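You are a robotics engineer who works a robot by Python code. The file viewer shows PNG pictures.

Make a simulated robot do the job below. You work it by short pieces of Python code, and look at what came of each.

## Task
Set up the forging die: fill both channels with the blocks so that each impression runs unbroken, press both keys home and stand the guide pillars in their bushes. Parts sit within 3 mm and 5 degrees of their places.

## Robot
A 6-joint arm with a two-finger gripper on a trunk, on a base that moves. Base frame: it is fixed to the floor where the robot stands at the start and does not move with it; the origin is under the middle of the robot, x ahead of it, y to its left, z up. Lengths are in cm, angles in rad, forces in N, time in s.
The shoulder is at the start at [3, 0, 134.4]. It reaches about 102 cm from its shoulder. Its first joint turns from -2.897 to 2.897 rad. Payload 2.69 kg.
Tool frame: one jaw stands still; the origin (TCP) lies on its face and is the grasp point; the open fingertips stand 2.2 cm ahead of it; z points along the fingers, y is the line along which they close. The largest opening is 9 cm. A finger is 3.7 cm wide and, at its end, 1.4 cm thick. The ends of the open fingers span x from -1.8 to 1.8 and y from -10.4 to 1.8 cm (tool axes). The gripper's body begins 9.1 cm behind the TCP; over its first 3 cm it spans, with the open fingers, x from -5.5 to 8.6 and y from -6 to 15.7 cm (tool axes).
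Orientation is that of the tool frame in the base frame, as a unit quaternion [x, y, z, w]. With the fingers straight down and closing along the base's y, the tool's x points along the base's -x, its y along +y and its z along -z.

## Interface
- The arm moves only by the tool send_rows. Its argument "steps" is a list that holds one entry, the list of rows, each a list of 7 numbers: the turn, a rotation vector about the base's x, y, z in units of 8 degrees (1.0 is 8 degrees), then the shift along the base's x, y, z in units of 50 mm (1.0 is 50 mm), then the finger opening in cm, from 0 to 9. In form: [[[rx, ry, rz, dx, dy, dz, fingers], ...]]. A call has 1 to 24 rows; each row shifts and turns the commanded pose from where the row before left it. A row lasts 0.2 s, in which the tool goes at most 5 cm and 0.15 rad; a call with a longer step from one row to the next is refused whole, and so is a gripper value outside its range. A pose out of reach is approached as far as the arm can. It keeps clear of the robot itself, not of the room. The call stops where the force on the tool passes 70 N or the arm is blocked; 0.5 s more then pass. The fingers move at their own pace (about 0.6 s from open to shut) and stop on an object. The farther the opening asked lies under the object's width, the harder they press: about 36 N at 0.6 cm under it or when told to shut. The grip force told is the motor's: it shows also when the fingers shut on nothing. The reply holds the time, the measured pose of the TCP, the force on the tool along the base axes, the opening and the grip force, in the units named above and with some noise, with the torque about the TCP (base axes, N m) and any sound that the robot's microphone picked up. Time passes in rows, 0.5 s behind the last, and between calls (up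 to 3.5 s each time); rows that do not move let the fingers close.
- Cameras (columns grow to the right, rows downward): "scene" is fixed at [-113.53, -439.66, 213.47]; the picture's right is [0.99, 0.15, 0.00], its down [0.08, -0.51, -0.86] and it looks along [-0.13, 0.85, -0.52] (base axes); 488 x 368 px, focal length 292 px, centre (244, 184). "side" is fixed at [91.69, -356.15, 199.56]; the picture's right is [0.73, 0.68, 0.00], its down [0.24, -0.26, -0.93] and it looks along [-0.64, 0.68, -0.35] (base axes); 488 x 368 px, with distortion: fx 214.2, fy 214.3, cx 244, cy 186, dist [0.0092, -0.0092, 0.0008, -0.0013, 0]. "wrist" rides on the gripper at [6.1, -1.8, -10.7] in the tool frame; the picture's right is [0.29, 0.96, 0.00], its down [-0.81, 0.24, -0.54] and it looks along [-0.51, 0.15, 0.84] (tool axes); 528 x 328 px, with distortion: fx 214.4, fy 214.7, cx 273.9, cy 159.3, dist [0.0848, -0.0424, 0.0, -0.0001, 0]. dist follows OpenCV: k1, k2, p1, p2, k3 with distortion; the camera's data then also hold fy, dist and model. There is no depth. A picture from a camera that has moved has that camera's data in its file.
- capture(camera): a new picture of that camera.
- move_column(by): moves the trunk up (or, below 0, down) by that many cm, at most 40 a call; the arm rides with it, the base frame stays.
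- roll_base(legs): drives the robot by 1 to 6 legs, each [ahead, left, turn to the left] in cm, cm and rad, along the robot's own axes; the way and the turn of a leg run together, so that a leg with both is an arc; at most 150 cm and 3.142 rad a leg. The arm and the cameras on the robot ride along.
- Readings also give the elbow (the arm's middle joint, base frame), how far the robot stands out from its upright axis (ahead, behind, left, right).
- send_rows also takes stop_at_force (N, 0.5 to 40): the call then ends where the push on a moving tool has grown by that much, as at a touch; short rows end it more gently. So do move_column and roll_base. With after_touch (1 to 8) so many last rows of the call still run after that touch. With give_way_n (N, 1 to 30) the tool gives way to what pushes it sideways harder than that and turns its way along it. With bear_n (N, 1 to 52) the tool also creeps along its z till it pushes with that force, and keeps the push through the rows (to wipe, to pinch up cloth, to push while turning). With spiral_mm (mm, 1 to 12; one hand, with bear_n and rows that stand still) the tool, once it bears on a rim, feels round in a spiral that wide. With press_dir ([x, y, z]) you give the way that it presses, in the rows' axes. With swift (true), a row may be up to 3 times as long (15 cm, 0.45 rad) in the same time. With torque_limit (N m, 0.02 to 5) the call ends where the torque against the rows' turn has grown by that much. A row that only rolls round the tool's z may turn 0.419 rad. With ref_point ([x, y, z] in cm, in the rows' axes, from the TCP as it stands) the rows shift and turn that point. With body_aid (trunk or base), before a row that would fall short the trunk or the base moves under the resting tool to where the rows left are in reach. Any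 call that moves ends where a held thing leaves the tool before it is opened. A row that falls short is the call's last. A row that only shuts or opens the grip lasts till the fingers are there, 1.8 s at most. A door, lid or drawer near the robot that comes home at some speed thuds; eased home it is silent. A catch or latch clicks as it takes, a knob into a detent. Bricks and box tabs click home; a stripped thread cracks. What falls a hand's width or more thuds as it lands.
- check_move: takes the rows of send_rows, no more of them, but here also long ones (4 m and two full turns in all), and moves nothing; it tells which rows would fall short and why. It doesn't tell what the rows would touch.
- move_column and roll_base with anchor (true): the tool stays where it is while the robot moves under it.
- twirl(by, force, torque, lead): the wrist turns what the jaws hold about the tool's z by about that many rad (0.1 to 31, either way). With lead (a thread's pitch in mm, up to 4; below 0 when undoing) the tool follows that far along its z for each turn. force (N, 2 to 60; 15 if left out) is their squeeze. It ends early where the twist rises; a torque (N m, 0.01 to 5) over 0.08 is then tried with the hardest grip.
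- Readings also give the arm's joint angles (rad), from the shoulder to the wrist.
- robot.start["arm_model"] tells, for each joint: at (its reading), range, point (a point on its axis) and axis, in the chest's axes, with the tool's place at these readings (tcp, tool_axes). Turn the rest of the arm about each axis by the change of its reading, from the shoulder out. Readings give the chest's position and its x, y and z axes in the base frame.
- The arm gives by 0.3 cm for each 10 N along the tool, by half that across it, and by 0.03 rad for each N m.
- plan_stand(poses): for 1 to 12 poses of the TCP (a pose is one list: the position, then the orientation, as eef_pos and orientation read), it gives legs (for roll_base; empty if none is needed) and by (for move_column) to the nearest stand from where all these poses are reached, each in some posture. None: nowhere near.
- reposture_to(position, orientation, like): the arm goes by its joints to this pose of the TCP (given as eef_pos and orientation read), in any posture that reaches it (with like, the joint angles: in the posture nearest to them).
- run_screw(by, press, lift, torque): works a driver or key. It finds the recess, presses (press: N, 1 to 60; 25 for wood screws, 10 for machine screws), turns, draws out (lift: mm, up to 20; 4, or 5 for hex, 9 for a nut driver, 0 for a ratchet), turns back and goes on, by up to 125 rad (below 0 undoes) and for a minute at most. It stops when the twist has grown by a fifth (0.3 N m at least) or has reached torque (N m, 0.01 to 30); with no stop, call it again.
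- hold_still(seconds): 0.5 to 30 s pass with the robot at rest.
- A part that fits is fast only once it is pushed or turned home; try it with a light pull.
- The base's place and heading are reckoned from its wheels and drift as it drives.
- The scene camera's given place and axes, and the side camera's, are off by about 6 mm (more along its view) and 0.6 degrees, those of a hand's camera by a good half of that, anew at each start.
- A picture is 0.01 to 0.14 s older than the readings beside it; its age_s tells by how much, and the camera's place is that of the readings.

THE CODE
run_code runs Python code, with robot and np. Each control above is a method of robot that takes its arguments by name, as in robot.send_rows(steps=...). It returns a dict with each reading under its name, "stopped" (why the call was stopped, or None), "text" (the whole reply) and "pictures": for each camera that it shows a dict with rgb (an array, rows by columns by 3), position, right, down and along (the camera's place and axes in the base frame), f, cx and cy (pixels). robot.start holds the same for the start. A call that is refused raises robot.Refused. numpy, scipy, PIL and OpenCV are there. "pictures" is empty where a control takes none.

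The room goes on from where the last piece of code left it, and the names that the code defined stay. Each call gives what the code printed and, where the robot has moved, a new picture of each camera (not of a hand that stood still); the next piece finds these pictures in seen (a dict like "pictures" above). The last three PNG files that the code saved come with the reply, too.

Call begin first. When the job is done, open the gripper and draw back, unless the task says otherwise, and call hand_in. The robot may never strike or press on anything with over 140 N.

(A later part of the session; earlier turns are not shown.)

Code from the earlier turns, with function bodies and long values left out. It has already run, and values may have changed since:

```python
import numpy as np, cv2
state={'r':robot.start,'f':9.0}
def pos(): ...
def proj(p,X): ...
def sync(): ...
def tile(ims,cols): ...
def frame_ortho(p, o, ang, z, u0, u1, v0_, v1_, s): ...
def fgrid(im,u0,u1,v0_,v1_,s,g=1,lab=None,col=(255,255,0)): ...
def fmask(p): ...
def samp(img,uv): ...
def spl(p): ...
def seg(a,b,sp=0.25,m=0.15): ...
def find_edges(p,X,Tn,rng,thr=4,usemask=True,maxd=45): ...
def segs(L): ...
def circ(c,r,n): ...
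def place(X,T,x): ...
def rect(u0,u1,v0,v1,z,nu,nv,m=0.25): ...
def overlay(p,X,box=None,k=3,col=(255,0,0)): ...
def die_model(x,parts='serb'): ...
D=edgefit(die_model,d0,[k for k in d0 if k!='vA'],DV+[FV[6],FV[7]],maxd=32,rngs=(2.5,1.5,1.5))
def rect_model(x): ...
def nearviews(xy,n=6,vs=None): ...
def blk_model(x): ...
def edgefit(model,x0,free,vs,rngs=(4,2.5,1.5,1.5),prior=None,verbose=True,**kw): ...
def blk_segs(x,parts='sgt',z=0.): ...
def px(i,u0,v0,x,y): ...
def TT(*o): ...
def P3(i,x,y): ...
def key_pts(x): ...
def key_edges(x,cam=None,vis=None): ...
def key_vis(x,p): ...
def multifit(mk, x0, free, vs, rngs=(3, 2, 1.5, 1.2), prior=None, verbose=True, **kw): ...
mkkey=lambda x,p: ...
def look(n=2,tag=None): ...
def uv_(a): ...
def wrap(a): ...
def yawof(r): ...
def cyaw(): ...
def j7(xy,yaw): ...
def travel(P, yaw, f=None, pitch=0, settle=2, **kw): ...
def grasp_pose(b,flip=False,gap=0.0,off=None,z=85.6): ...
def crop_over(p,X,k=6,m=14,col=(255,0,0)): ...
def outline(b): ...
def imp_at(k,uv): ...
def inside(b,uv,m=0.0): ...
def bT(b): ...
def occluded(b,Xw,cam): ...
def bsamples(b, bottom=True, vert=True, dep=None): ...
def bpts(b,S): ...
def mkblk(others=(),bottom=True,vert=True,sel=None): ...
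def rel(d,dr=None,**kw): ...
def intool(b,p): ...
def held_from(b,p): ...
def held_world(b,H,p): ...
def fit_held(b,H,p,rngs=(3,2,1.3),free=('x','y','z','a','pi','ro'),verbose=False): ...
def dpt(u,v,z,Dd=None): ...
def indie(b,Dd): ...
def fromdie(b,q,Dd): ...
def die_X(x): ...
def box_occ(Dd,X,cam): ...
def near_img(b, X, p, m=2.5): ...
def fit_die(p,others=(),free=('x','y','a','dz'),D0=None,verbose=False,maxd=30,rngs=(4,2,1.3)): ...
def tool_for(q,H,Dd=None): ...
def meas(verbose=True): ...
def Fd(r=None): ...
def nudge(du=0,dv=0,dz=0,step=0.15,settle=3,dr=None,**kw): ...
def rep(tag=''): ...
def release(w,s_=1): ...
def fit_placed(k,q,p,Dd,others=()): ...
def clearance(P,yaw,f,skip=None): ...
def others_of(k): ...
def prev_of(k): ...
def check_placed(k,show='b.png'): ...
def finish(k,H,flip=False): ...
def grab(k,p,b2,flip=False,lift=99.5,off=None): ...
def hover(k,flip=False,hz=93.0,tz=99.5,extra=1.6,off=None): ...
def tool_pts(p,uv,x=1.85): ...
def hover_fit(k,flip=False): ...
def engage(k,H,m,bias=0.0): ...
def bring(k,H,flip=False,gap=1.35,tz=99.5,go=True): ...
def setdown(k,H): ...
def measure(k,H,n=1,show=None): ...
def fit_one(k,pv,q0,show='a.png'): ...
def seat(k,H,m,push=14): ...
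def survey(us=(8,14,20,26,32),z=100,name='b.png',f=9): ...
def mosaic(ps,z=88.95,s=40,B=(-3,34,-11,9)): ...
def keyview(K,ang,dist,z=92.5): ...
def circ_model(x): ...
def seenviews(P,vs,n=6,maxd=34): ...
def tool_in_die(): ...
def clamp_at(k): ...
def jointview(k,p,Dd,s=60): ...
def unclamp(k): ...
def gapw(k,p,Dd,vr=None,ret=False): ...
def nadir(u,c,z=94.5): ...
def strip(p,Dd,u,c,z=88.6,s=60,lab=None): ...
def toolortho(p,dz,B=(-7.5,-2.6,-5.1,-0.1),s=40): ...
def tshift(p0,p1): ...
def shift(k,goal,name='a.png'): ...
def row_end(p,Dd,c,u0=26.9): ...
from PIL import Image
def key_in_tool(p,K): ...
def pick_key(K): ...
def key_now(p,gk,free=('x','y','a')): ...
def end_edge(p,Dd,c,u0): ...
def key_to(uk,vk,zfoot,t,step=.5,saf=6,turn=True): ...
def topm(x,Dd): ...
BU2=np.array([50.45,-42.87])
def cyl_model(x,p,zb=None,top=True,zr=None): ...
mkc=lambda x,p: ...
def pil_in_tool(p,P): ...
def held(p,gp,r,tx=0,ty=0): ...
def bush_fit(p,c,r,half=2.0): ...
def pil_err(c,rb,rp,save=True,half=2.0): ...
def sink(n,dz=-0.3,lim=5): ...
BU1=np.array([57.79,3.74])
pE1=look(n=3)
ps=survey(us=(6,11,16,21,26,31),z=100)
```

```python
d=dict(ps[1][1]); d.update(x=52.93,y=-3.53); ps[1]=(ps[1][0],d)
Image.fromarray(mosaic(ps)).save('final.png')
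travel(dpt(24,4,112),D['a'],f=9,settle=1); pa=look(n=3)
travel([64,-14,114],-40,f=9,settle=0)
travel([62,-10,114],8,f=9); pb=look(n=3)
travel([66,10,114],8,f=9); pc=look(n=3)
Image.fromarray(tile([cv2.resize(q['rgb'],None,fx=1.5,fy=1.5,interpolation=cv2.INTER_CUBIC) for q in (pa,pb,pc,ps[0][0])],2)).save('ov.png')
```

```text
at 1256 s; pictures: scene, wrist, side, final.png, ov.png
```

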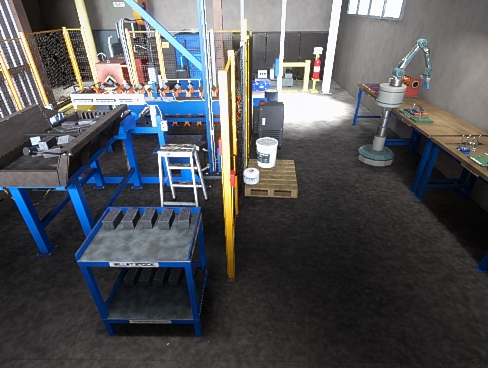

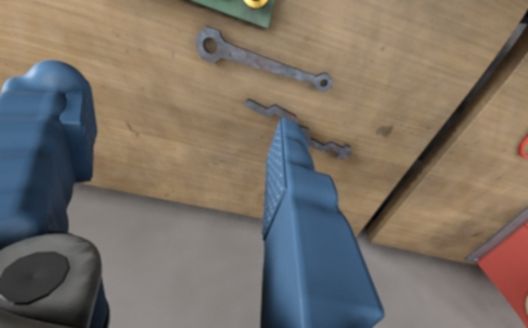

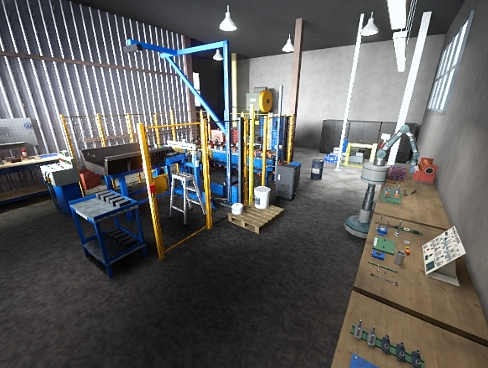

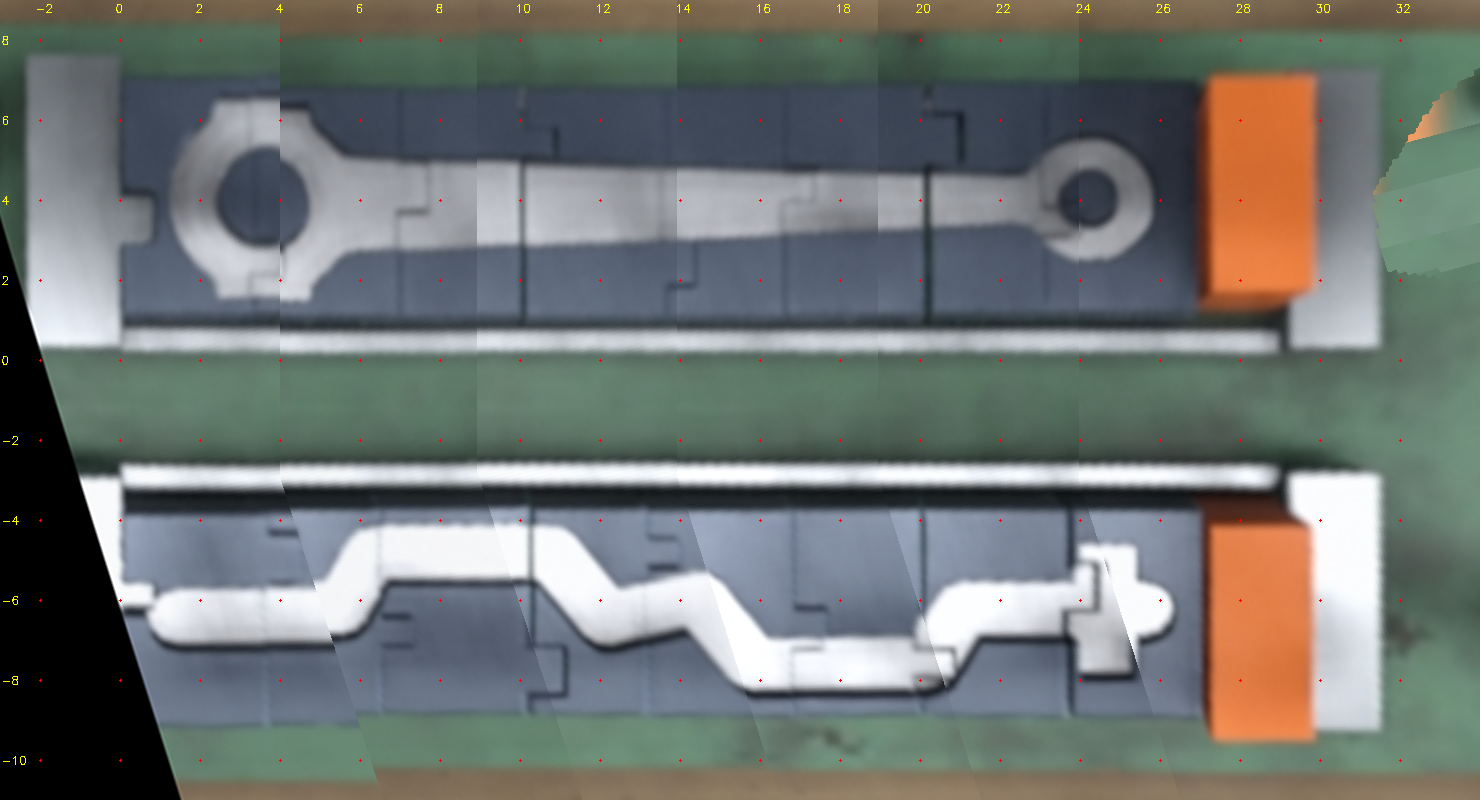

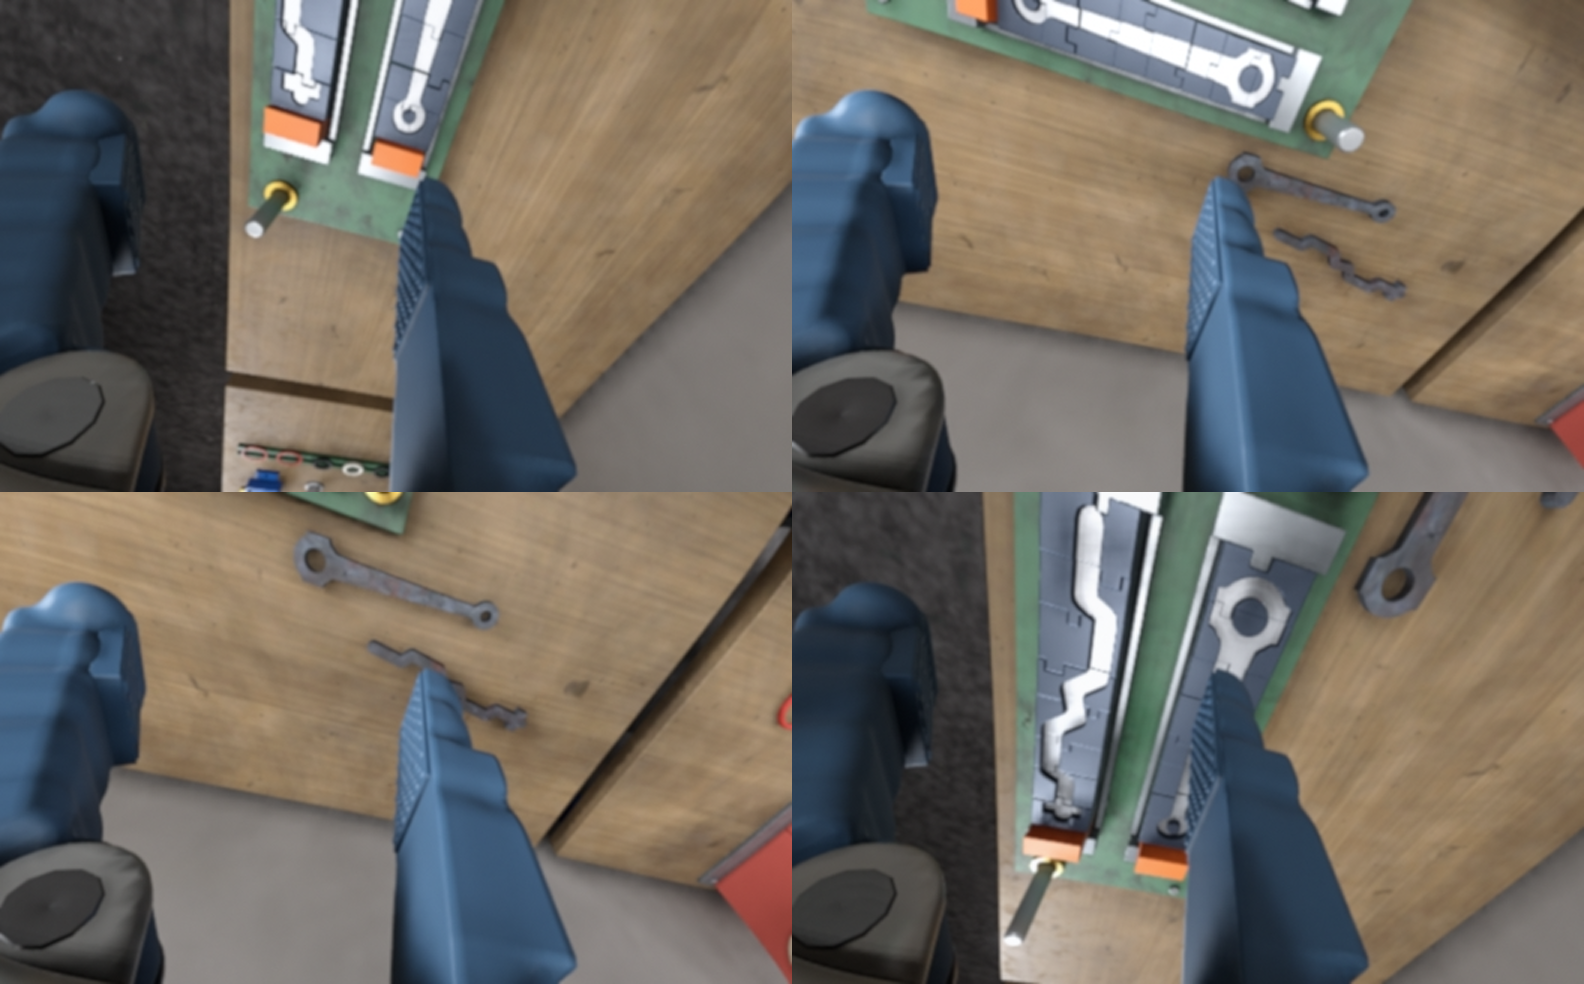

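```python
for nm,c,r,views in (('thin',BU2,1.0,[ps[5][0],ps[4][0],pa,ps[3][0]]),('thick',BU1,1.25,[pE1,pb])):
    x=multifit(mkc,dict(x=c[0],y=c[1],z=93.6,r=r,zb=86.2,tx=0,ty=0),['x','y','z','tx','ty'],views,rngs=(3,2,1.3),prior=dict(tx=.1,ty=.1),verbose=False)
    print(nm,'top off',(np.array([x['x'],x['y']])-c).round(2),'top z',round(x['z'],2),'lean deg',round(np.degrees(np.hypot(x['tx'],x['ty'])),1),x['_med'])
print(state['r']['width'],pos())
```

```text
thin top off [ 0.06 -0.03] top z 93.75 lean deg 4.0 0.25115131895778225
thick top off [-0.16 -0.1 ] top z 93.67 lean deg 1.2 0.22815901748602627
8.99 [ 65.95  10.24 114.  ]
at 1256 s; pictures: none, as the robot has not moved
```

```python
travel([64,-20,110],-50,f=9,settle=0)
U,V=uv_(D['a']); ims=[]
for c,r,rb in ((BU2,1.0,1.9),):
    for du in (5.2,3.5):
        travel(np.r_[c,100]+U*du+V*1.76,D['a'],f=9); p=look(n=4)
        b=edgefit(circ_model,dict(x=c[0],y=c[1],z=85.66,r=rb),['x','y'],[p],rngs=(3,2,1.3))
        t_=edgefit(circ_model,dict(x=c[0],y=c[1],z=93.58,r=r-.18),['x','y'],[p],rngs=(3,2,1.3))
        print('top - bush',round(t_['x']-b['x'],2),round(t_['y']-b['y'],2))
        X=np.vstack([circ((b['x'],b['y'],85.66),rb,30)[0],circ((b['x'],b['y'],93.58),r-.18,16)[0]]); m=proj(p,X).mean(0).astype(int); y0=max(0,m[1]-40)
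        ims.append(overlay(p,X,(m[0]-40,y0,m[0]+40,y0+80),6))
Image.fromarray(tile(ims,2)).save('k.png')
```

```text
travel err [-0.43  0.3   0.37]
{'x': 50.42, 'y': -42.95, '_med': 0.12, '_n': 29}
{'x': 50.43, 'y': -42.96, '_med': 0.35, '_n': 30}
top - bush 0.01 -0.01
{'x': 50.42, 'y': -42.99, '_med': 0.07, '_n': 25}
{'x': 50.46, 'y': -43.02, '_med': 0.37, '_n': 29}
top - bush 0.04 -0.03
at 1262 s; pictures: scene, wrist, side, k.png
```

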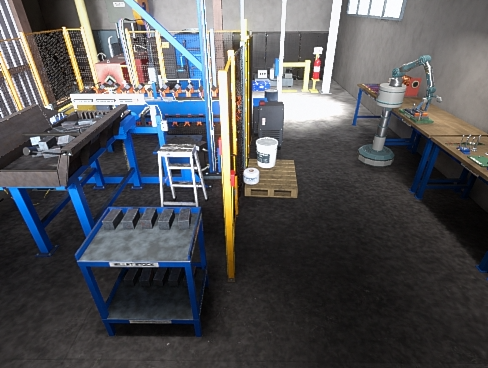

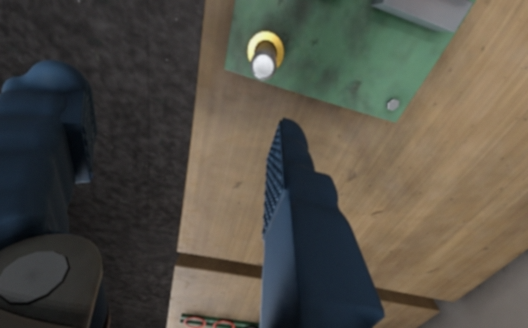

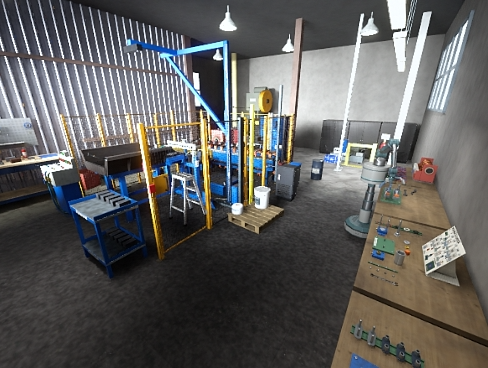

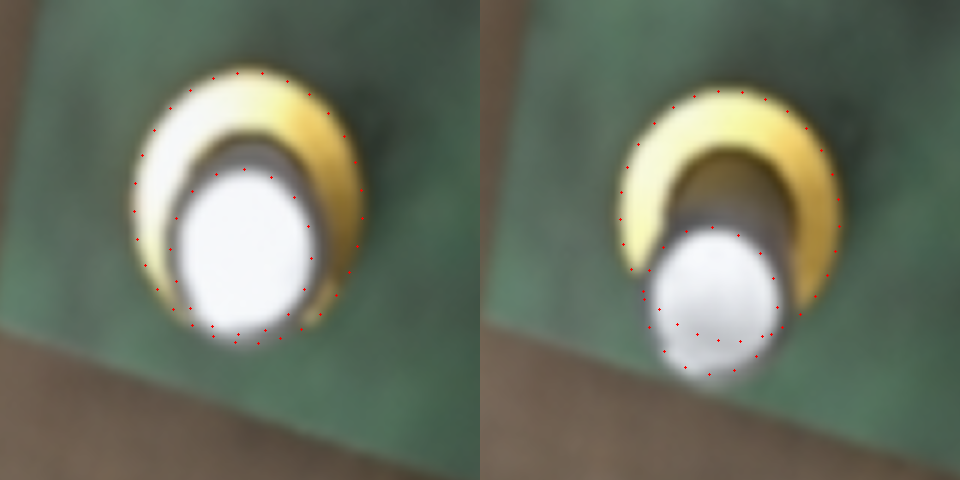

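```python
c=state['cp']; travel([c[0],c[1],112],cyaw(),f=9,settle=0)
travel([60,-26,120],-60,f=9,settle=2)
r=robot.hold_still(seconds=1.5); print(r['text'])
```

```text
time: 1266.9
eef_pos: [60.02, -25.82, 120.07]
orientation: [0.5, 0.866, 0.002, -0.001]
ft_force: [0.1, -0.3, 0.4]
mean force: [-0.09, -0.1, 0.11]
wrist_torque: [0.04, -0.01, 0.0]
width: 8.99
grip_force: 0.1
joint angles: [0.749, 0.38, 0.0, 2.079, 0.005, 0.682, 0.293]
elbow: [40.19, -7.39, 170.55]
trunk travel left (down, up): [-41.3, 12.7]
robot x, y, heading: [23.27, 5.42, -0.003]
stands out: [53.5, 27.0, 27.0, 38.0]
chest position: [23.77, 5.1, 134.32]
chest axes: [[1.0, -0.0022, -0.0021], [0.0022, 1.0, 0.0015], [0.0021, -0.0016, 1.0]]
at 1267 s; pictures: scene, wrist, side
```

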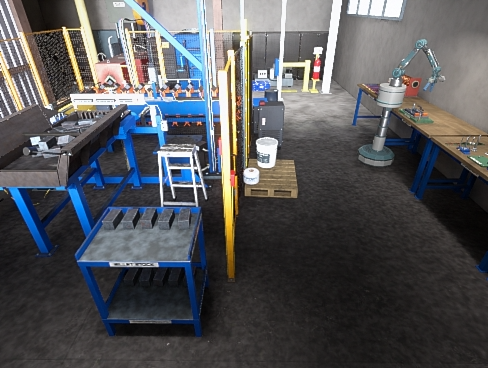

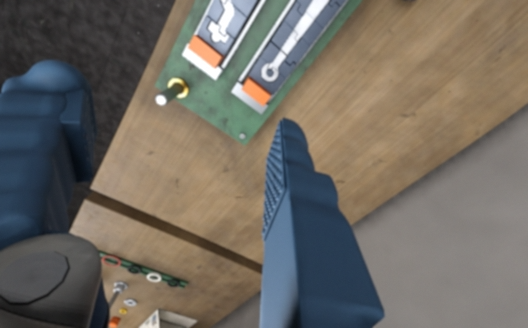

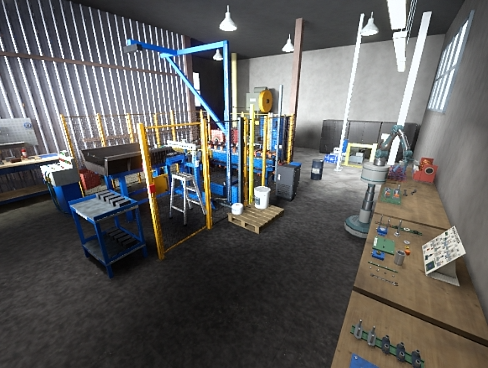

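Request:
hand_in()

```text
Handed in.
```

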